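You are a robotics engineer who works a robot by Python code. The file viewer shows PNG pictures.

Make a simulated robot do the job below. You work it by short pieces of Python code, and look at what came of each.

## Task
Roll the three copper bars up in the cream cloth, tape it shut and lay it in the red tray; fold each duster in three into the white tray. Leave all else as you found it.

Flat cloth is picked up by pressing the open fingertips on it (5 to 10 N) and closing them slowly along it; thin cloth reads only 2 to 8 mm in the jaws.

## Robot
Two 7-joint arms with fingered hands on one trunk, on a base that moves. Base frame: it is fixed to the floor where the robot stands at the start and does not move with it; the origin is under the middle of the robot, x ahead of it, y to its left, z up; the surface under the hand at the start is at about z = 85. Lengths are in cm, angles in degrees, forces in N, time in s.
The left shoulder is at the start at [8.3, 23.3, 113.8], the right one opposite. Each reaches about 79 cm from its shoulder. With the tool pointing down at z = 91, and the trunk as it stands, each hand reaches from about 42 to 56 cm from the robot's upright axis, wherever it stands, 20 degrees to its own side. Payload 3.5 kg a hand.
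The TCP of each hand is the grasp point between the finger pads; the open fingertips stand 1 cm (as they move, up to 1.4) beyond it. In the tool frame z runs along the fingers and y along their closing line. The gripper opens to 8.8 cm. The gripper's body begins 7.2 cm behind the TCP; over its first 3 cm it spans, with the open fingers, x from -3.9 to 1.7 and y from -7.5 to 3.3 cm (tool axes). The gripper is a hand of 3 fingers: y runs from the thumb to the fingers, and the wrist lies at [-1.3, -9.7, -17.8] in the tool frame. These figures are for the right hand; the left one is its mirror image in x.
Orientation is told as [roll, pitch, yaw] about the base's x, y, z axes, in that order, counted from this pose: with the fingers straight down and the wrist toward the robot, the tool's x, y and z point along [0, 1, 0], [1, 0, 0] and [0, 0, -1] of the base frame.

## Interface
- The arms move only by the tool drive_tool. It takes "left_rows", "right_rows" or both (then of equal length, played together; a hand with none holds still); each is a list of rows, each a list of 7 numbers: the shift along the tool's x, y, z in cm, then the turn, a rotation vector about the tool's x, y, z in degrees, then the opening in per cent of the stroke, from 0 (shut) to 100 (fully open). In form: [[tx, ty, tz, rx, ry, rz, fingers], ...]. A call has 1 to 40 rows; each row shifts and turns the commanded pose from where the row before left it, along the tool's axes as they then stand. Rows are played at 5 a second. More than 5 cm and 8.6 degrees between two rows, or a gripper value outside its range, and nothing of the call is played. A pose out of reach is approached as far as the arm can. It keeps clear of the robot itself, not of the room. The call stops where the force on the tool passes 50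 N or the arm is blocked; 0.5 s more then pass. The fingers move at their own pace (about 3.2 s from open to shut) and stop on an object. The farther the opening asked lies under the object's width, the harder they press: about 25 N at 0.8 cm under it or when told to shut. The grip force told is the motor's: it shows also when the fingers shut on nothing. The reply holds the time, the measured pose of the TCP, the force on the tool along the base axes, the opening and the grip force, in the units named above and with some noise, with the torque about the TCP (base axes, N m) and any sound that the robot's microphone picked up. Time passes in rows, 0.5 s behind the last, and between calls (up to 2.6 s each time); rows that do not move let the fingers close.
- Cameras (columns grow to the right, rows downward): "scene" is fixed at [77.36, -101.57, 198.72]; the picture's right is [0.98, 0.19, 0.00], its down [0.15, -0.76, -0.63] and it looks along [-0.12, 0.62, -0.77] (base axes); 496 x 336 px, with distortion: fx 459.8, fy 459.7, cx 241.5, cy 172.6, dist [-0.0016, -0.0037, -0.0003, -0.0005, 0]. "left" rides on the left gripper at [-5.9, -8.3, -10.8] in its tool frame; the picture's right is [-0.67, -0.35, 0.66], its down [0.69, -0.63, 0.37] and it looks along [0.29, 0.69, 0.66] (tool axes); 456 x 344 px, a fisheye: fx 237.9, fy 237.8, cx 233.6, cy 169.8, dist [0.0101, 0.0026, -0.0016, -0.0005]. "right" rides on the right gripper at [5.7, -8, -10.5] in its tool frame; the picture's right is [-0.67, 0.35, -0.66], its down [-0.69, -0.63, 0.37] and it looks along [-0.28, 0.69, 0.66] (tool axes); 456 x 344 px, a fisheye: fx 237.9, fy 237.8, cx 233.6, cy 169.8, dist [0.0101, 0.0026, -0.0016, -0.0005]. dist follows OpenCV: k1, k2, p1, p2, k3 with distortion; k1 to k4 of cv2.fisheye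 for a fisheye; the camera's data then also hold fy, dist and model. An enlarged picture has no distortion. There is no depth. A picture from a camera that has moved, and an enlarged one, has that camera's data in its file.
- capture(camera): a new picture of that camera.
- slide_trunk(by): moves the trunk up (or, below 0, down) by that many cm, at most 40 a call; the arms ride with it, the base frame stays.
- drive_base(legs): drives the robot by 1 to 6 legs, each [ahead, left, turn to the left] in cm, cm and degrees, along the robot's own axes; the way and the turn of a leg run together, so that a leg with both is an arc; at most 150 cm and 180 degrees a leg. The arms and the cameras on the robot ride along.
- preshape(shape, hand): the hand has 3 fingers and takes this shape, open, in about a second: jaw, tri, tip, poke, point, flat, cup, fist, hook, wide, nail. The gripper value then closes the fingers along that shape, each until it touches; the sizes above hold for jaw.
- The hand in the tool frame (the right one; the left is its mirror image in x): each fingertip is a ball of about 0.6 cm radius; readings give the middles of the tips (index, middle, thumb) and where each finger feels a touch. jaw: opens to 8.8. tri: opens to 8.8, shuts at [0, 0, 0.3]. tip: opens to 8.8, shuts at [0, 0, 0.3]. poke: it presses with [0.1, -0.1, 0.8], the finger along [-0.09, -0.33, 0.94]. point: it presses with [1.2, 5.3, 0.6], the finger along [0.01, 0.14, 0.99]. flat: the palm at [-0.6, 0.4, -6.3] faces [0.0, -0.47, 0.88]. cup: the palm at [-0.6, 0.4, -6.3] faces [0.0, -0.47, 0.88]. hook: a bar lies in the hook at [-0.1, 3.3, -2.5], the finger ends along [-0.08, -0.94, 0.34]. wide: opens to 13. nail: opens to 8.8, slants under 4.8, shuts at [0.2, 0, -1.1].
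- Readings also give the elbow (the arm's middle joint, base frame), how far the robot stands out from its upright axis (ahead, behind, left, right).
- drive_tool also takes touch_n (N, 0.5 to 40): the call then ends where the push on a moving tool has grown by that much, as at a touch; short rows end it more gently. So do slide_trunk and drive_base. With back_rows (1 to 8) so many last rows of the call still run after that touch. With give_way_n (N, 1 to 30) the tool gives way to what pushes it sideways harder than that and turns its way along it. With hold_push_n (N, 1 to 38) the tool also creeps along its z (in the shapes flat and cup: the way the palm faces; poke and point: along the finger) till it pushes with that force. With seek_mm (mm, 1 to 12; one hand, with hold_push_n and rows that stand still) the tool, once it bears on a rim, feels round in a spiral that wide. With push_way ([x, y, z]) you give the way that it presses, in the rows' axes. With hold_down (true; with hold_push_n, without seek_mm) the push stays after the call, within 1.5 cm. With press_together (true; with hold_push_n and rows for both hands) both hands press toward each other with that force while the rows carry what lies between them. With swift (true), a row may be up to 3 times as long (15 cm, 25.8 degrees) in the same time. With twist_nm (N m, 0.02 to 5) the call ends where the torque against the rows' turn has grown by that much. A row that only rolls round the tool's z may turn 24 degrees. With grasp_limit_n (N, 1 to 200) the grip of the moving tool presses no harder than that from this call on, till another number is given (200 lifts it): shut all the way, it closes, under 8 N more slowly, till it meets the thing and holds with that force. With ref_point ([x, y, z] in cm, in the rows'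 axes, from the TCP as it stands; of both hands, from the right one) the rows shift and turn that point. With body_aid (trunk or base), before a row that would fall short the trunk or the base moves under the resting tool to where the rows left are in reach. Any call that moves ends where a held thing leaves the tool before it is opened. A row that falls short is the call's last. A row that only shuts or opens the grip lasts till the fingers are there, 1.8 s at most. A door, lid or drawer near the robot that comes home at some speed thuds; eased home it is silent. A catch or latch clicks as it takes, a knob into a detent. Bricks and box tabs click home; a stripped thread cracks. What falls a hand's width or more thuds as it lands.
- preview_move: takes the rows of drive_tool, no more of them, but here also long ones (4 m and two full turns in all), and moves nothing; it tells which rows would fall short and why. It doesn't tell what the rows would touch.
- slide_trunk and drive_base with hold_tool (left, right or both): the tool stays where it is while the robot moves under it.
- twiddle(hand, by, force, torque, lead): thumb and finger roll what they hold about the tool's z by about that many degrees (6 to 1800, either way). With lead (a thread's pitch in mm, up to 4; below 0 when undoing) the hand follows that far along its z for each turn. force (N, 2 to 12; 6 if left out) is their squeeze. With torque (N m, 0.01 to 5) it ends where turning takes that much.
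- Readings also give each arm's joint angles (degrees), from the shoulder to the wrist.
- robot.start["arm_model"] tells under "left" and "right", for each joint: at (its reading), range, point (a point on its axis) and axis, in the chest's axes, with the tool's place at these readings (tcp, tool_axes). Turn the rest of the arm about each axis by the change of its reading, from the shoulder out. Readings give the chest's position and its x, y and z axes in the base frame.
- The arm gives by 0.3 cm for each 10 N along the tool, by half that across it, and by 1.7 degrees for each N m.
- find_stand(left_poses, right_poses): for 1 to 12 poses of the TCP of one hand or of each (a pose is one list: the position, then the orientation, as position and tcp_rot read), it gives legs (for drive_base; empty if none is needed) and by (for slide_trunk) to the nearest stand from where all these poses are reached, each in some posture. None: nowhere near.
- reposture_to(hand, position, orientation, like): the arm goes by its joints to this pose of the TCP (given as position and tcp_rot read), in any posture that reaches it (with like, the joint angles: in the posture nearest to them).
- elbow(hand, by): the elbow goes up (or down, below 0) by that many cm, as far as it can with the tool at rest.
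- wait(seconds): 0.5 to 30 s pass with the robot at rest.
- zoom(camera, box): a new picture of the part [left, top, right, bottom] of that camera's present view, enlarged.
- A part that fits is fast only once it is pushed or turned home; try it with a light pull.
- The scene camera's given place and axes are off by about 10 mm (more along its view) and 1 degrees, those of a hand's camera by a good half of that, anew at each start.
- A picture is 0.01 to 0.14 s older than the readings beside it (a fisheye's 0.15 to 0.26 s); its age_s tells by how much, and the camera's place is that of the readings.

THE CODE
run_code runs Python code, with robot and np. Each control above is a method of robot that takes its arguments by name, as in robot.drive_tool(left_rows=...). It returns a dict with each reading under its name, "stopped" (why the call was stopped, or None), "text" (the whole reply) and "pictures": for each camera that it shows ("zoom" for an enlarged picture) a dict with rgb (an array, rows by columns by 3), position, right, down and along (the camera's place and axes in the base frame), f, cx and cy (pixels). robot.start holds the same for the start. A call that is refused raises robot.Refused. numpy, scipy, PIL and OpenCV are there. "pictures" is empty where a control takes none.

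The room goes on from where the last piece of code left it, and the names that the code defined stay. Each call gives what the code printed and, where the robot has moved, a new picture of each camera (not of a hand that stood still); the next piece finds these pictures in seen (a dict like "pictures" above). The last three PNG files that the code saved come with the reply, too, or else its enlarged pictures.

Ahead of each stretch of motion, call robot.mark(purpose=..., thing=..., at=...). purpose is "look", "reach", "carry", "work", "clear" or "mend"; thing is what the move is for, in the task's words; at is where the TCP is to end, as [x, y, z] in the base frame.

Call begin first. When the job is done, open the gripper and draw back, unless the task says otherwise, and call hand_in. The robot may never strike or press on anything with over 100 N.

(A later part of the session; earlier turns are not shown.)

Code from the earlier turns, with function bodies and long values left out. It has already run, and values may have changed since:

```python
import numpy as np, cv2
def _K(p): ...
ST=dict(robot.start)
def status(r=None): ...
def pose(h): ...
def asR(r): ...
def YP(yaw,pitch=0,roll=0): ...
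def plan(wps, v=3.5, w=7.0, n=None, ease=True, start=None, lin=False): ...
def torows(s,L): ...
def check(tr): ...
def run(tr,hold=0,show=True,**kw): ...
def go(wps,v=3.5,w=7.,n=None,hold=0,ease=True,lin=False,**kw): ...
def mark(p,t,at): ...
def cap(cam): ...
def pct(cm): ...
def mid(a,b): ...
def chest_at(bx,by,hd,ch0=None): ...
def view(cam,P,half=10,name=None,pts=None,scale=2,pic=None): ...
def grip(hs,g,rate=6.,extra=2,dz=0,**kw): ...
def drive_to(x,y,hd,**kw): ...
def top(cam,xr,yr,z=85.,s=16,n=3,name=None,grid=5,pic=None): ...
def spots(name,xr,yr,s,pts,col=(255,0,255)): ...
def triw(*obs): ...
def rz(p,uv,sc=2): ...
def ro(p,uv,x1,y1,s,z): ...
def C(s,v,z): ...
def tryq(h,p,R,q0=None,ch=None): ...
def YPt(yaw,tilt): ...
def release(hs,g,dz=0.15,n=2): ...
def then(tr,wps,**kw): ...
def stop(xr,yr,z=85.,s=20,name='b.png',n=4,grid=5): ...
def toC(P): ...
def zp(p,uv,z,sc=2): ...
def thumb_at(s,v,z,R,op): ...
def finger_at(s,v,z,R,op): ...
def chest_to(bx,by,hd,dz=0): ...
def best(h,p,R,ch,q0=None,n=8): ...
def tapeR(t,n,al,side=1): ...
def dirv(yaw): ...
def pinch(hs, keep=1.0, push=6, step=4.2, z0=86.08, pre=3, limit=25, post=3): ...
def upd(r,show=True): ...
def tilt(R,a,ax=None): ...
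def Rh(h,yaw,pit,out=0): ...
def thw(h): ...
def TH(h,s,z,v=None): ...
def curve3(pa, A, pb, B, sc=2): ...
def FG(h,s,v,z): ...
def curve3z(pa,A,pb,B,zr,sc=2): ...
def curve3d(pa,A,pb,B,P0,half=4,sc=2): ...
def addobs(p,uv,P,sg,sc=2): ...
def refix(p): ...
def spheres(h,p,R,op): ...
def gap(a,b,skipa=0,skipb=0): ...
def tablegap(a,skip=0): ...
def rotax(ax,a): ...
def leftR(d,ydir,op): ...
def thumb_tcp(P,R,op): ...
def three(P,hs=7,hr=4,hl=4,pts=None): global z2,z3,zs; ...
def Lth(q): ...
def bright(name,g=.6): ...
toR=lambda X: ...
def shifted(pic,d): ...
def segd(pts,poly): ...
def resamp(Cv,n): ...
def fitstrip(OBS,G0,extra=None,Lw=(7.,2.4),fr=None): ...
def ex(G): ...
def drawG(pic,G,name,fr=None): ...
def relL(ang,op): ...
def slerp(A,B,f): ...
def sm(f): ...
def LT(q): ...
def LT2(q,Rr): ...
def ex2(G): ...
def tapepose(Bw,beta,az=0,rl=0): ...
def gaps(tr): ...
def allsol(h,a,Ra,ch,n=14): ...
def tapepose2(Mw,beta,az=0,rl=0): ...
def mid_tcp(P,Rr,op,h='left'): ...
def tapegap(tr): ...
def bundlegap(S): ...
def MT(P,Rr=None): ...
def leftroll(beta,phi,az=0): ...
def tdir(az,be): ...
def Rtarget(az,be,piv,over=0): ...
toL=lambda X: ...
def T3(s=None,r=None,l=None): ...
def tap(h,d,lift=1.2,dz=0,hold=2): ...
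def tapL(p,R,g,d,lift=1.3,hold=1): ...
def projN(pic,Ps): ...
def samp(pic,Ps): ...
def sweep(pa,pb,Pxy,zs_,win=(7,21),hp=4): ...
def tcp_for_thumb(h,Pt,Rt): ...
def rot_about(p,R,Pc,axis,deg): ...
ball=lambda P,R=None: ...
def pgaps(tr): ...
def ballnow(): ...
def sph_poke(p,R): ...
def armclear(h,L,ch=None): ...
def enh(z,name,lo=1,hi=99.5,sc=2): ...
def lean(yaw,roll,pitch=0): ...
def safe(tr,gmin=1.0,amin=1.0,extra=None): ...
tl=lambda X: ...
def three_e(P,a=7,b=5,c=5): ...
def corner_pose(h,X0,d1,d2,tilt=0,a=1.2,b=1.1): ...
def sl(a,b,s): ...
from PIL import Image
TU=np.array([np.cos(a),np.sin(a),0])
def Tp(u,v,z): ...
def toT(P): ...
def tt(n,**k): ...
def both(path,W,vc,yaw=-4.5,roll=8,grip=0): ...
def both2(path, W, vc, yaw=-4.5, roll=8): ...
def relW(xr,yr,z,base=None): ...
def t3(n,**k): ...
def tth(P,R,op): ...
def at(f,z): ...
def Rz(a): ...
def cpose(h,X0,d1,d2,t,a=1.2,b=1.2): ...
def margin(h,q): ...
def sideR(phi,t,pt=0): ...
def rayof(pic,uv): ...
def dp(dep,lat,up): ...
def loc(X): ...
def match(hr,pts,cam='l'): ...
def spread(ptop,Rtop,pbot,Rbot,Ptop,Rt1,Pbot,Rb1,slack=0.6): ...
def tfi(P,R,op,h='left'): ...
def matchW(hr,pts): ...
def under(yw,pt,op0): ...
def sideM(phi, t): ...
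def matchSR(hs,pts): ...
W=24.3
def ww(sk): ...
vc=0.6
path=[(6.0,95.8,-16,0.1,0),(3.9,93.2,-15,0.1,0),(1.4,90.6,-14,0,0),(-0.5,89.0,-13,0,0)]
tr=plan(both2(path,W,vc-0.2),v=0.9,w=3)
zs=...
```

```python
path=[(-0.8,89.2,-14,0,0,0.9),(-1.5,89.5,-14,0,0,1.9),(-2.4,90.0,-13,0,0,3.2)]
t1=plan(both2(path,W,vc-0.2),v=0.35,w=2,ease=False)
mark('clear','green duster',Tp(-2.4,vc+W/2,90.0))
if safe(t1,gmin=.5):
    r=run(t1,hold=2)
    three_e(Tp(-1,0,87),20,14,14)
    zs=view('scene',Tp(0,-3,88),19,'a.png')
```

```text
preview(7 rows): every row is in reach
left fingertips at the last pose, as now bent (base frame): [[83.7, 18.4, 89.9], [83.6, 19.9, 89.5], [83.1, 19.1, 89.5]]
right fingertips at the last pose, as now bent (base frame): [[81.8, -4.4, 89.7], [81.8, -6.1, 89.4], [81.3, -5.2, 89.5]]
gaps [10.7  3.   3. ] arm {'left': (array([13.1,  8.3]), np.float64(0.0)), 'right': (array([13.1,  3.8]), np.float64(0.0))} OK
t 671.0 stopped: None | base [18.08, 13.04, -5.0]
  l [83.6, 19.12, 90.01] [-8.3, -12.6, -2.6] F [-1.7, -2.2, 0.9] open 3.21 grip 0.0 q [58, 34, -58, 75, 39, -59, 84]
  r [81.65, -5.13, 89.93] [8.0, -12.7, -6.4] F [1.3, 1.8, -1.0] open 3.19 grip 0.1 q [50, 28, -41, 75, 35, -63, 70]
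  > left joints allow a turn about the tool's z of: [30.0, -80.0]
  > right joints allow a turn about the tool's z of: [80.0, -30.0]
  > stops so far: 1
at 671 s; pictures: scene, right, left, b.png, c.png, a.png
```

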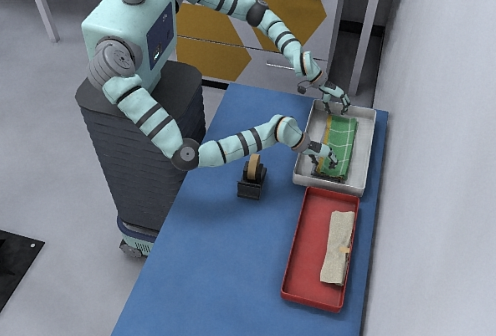

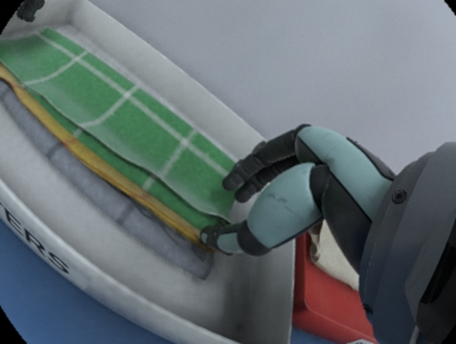

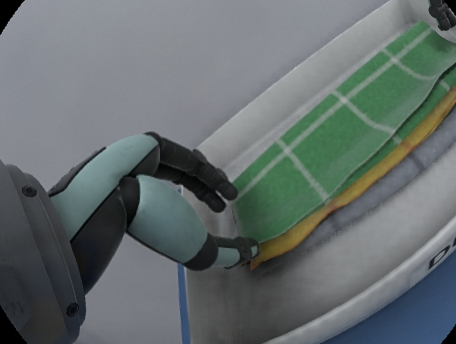

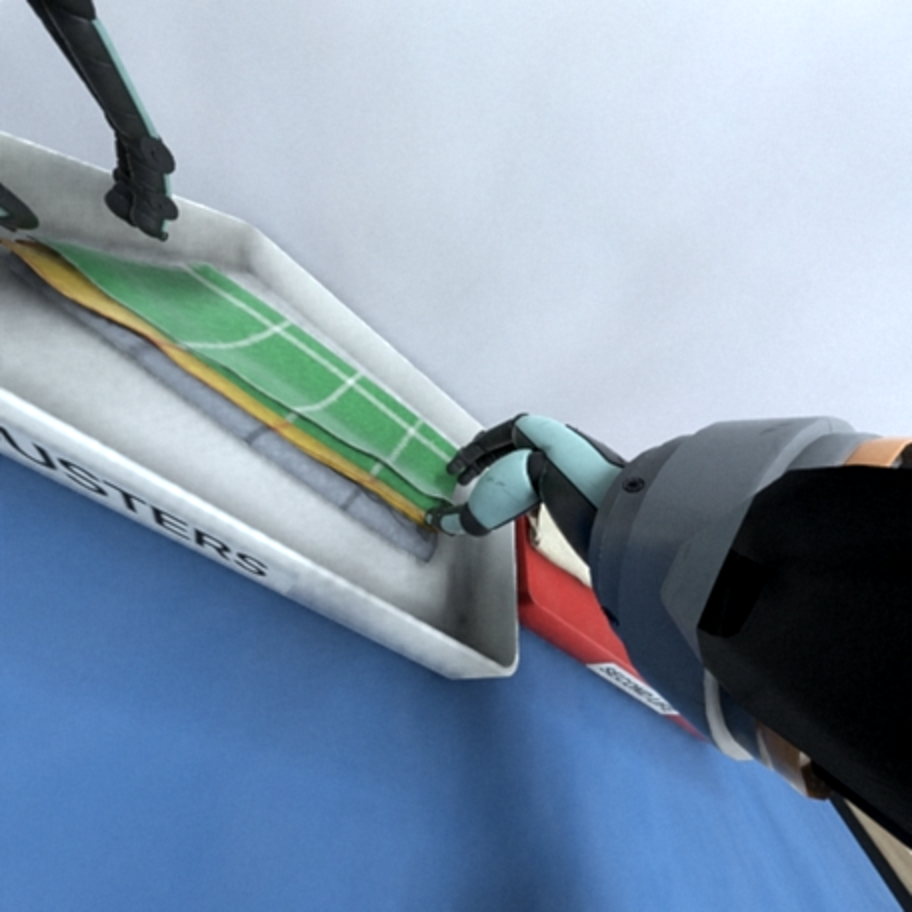

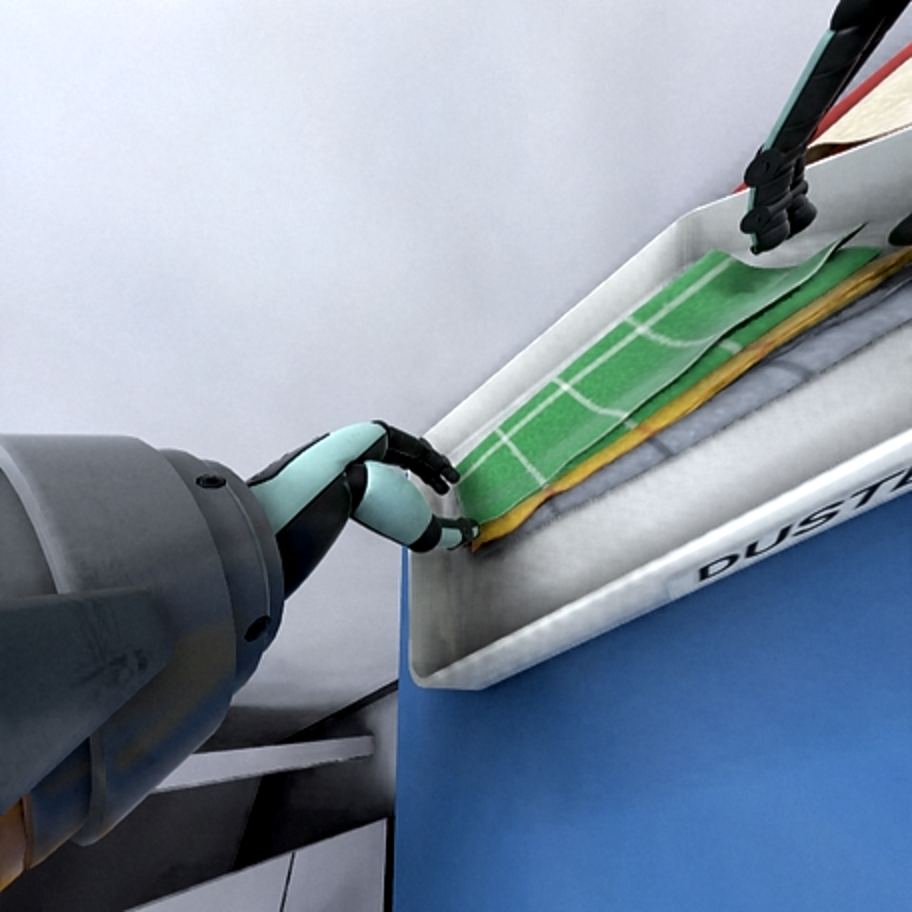

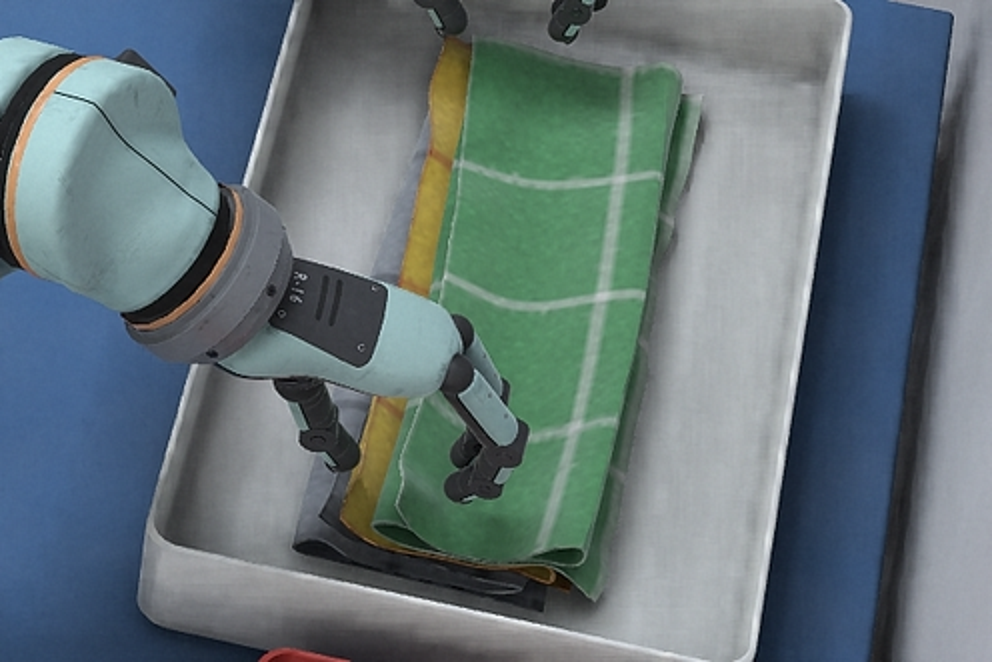

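```python
p,R=pose('right'); pl,Rl=pose('left')
PR=relW(53,-19,108); PL=relW(53,13,108)
wr=[(p-1.0*TU+[0,0,5],R,pct(3.6)),(PR,lean(-4.5,8,-10),100)]
wl=[(pl-1.0*TU+[0,0,5],Rl,pct(3.6)),(PL,lean(-12,-8,-10),100)]
tr=plan({'right':wr,'left':wl},v=1.7,w=4)
mark('clear','dusters',PR)
if safe(tr,gmin=.5):
    r=run(tr,hold=2)
    three_e(Tp(0,0,87),19,14,14)
    stop((52,100),(-54,30),z=87.2,s=12,name='a.png')
```

```text
preview(16 rows): every row is in reach
left fingertips at the last pose, as now bent (base frame): [[74.0, 20.5, 108.2], [74.3, 21.8, 108.0], [69.8, 21.8, 107.4]]
right fingertips at the last pose, as now bent (base frame): [[71.4, -10.2, 108.2], [71.3, -11.5, 108.0], [67.0, -10.2, 107.3]]
gaps [10.6  4.3  4.2] arm {'right': (array([14.2,  4.9]), np.float64(0.01)), 'left': (array([14.9, 10.3]), np.float64(0.01))} OK
t 674.8 stopped: None | base [18.08, 13.04, -5.0]
  l [71.91, 21.41, 108.0] [-8.2, -10.3, -10.8] F [1.0, -1.4, -0.2] open 8.15 grip 0.1 q [65, 58, -49, 116, 72, -88, 92]
  r [69.17, -10.5, 108.0] [8.2, -10.1, -6.2] F [-0.2, -0.1, 0.3] open 7.9 grip 0.0 q [48, 50, -25, 118, 72, -105, 88]
  > left joints allow a turn about the tool's z of: [150.0, -60.0]
  > right joints allow a turn about the tool's z of: [50.0, -150.0]
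  > stops so far: 1
at 678 s; pictures: scene, right, left, b.png, c.png, a.png
```

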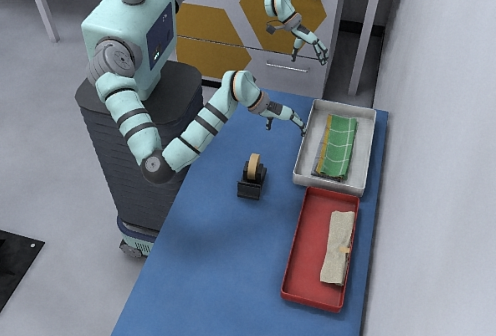

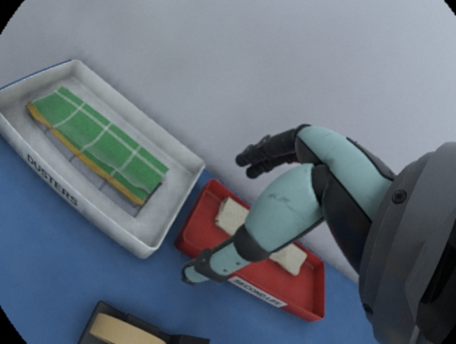

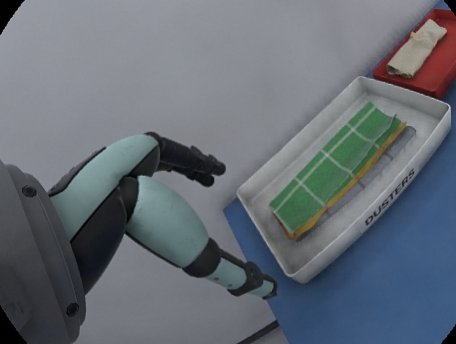

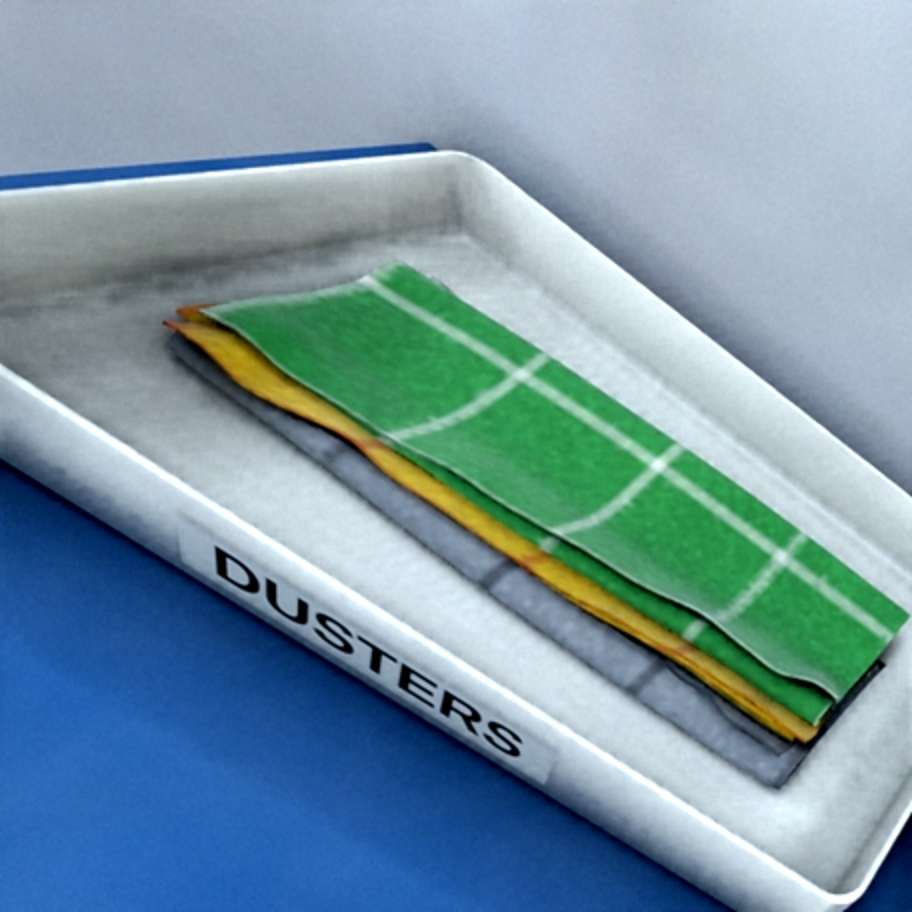

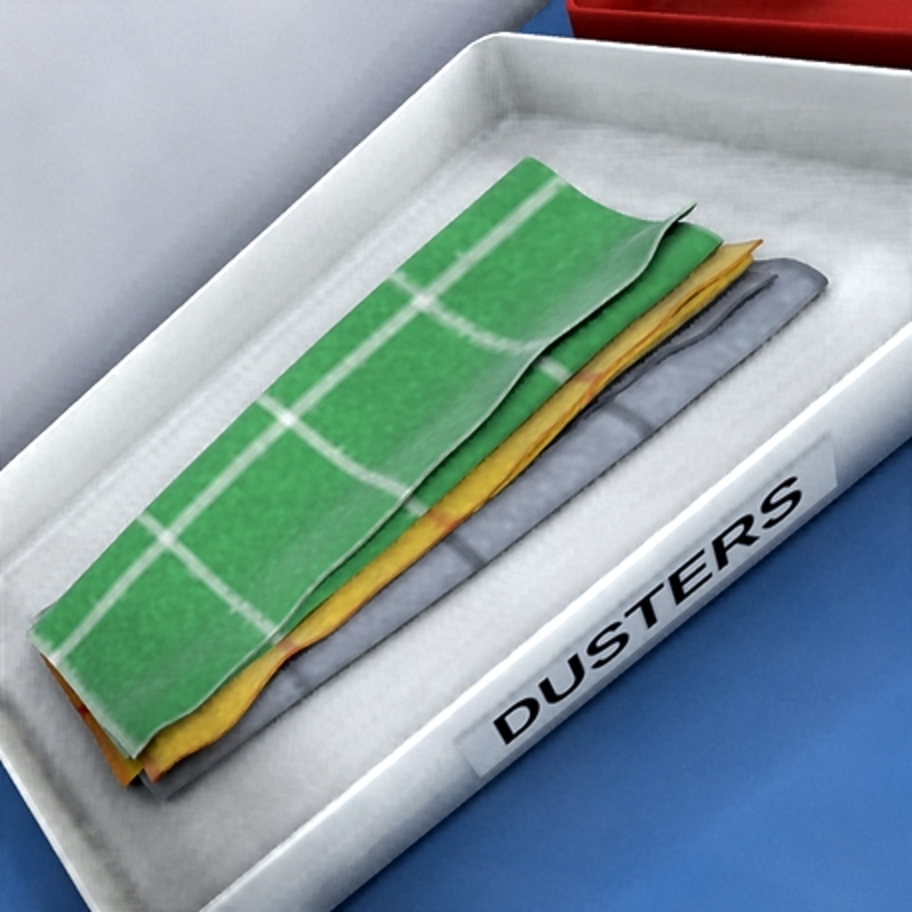

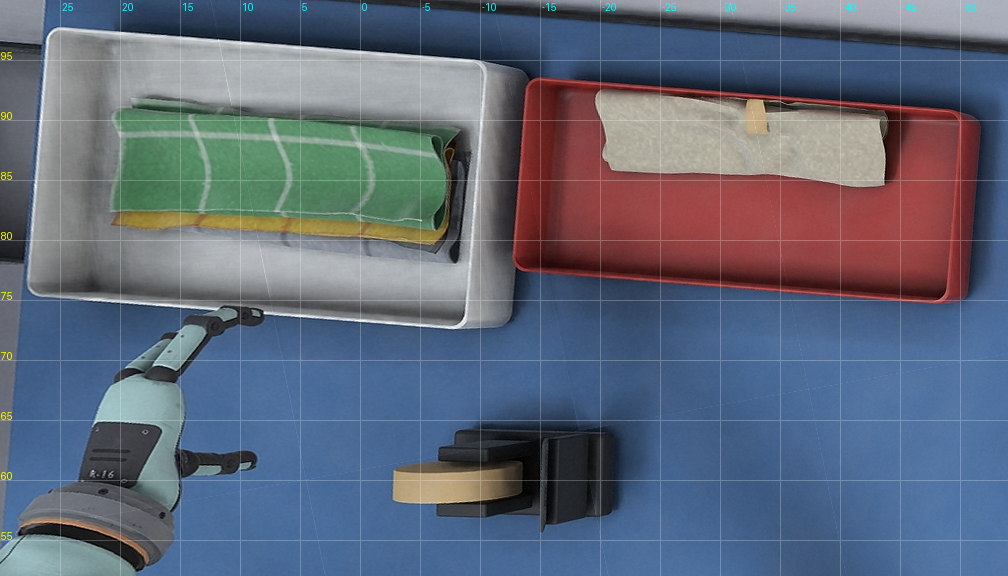

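```python
a0=robot.start['pictures']['scene']['rgb']; a1=robot.capture(camera='scene')['pictures']['scene']['rgb']
Image.fromarray(np.hstack([a0,a1])).resize((1488,504),Image.LANCZOS).save('a.png')
zb=view('scene',np.array([88.5,-32,87]),15,'b.png')
zc=view('left',np.array([88.5,-32,87]),14,'c.png')
print(ST['left_opening'],ST['right_opening'],ST['left_position'],ST['right_position'])
```

```text
8.15 7.9 [71.91, 21.41, 108.0] [69.17, -10.5, 108.0]
at 681 s; pictures: a.png, b.png, c.png
```

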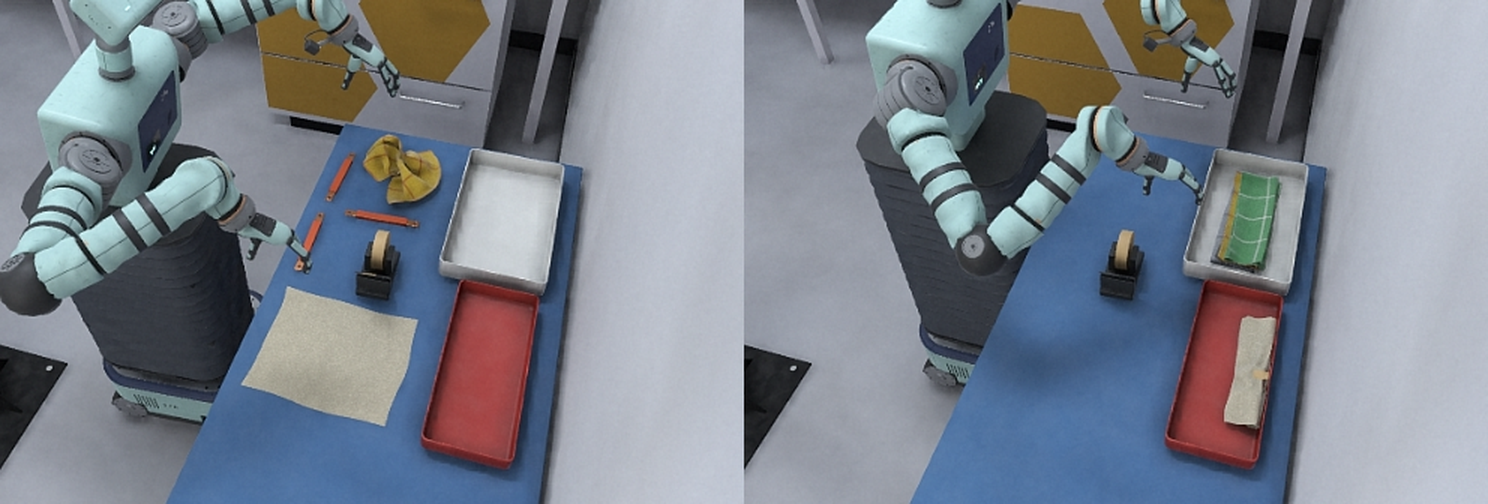

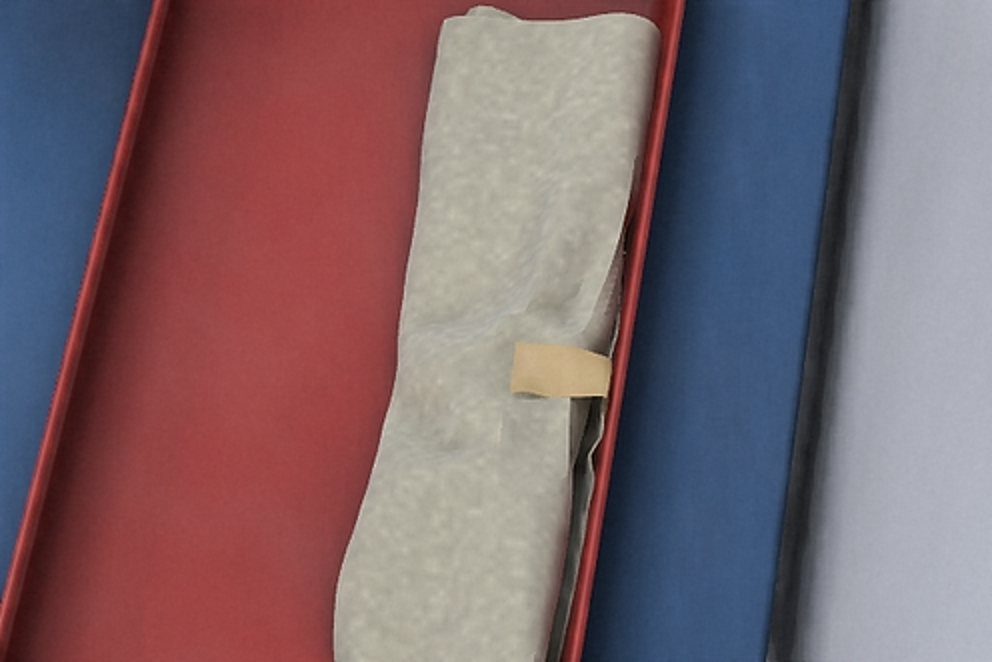

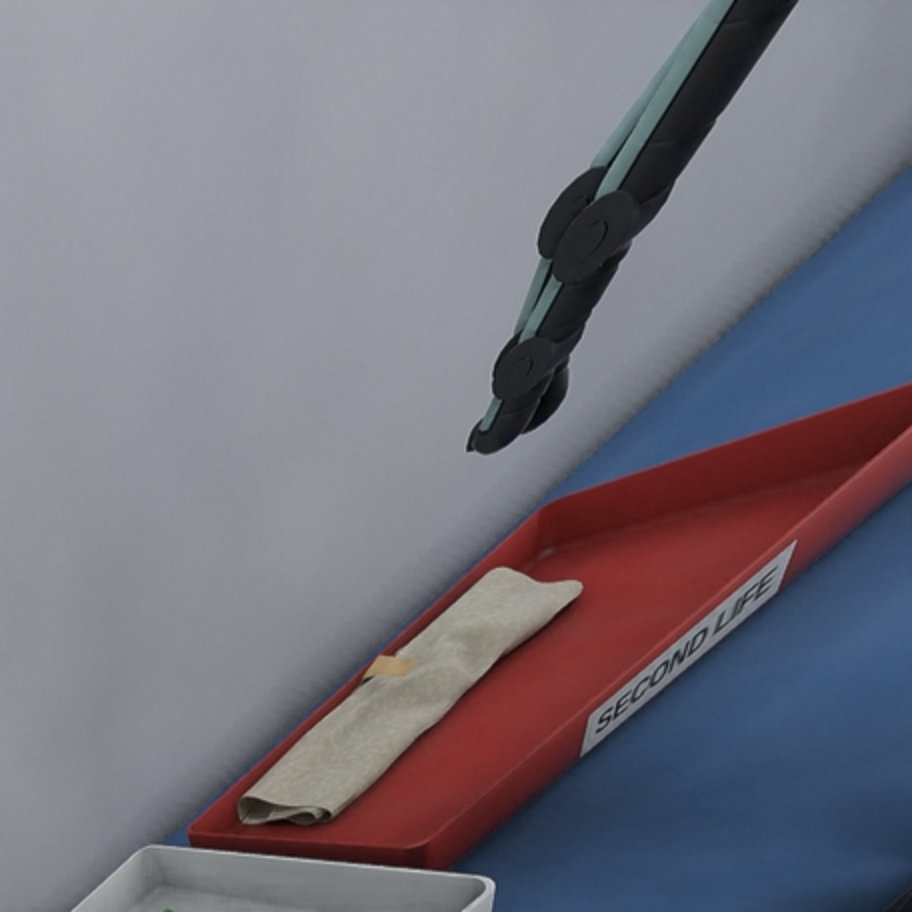

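Request:
hand_in()

```text
Handed in.
```

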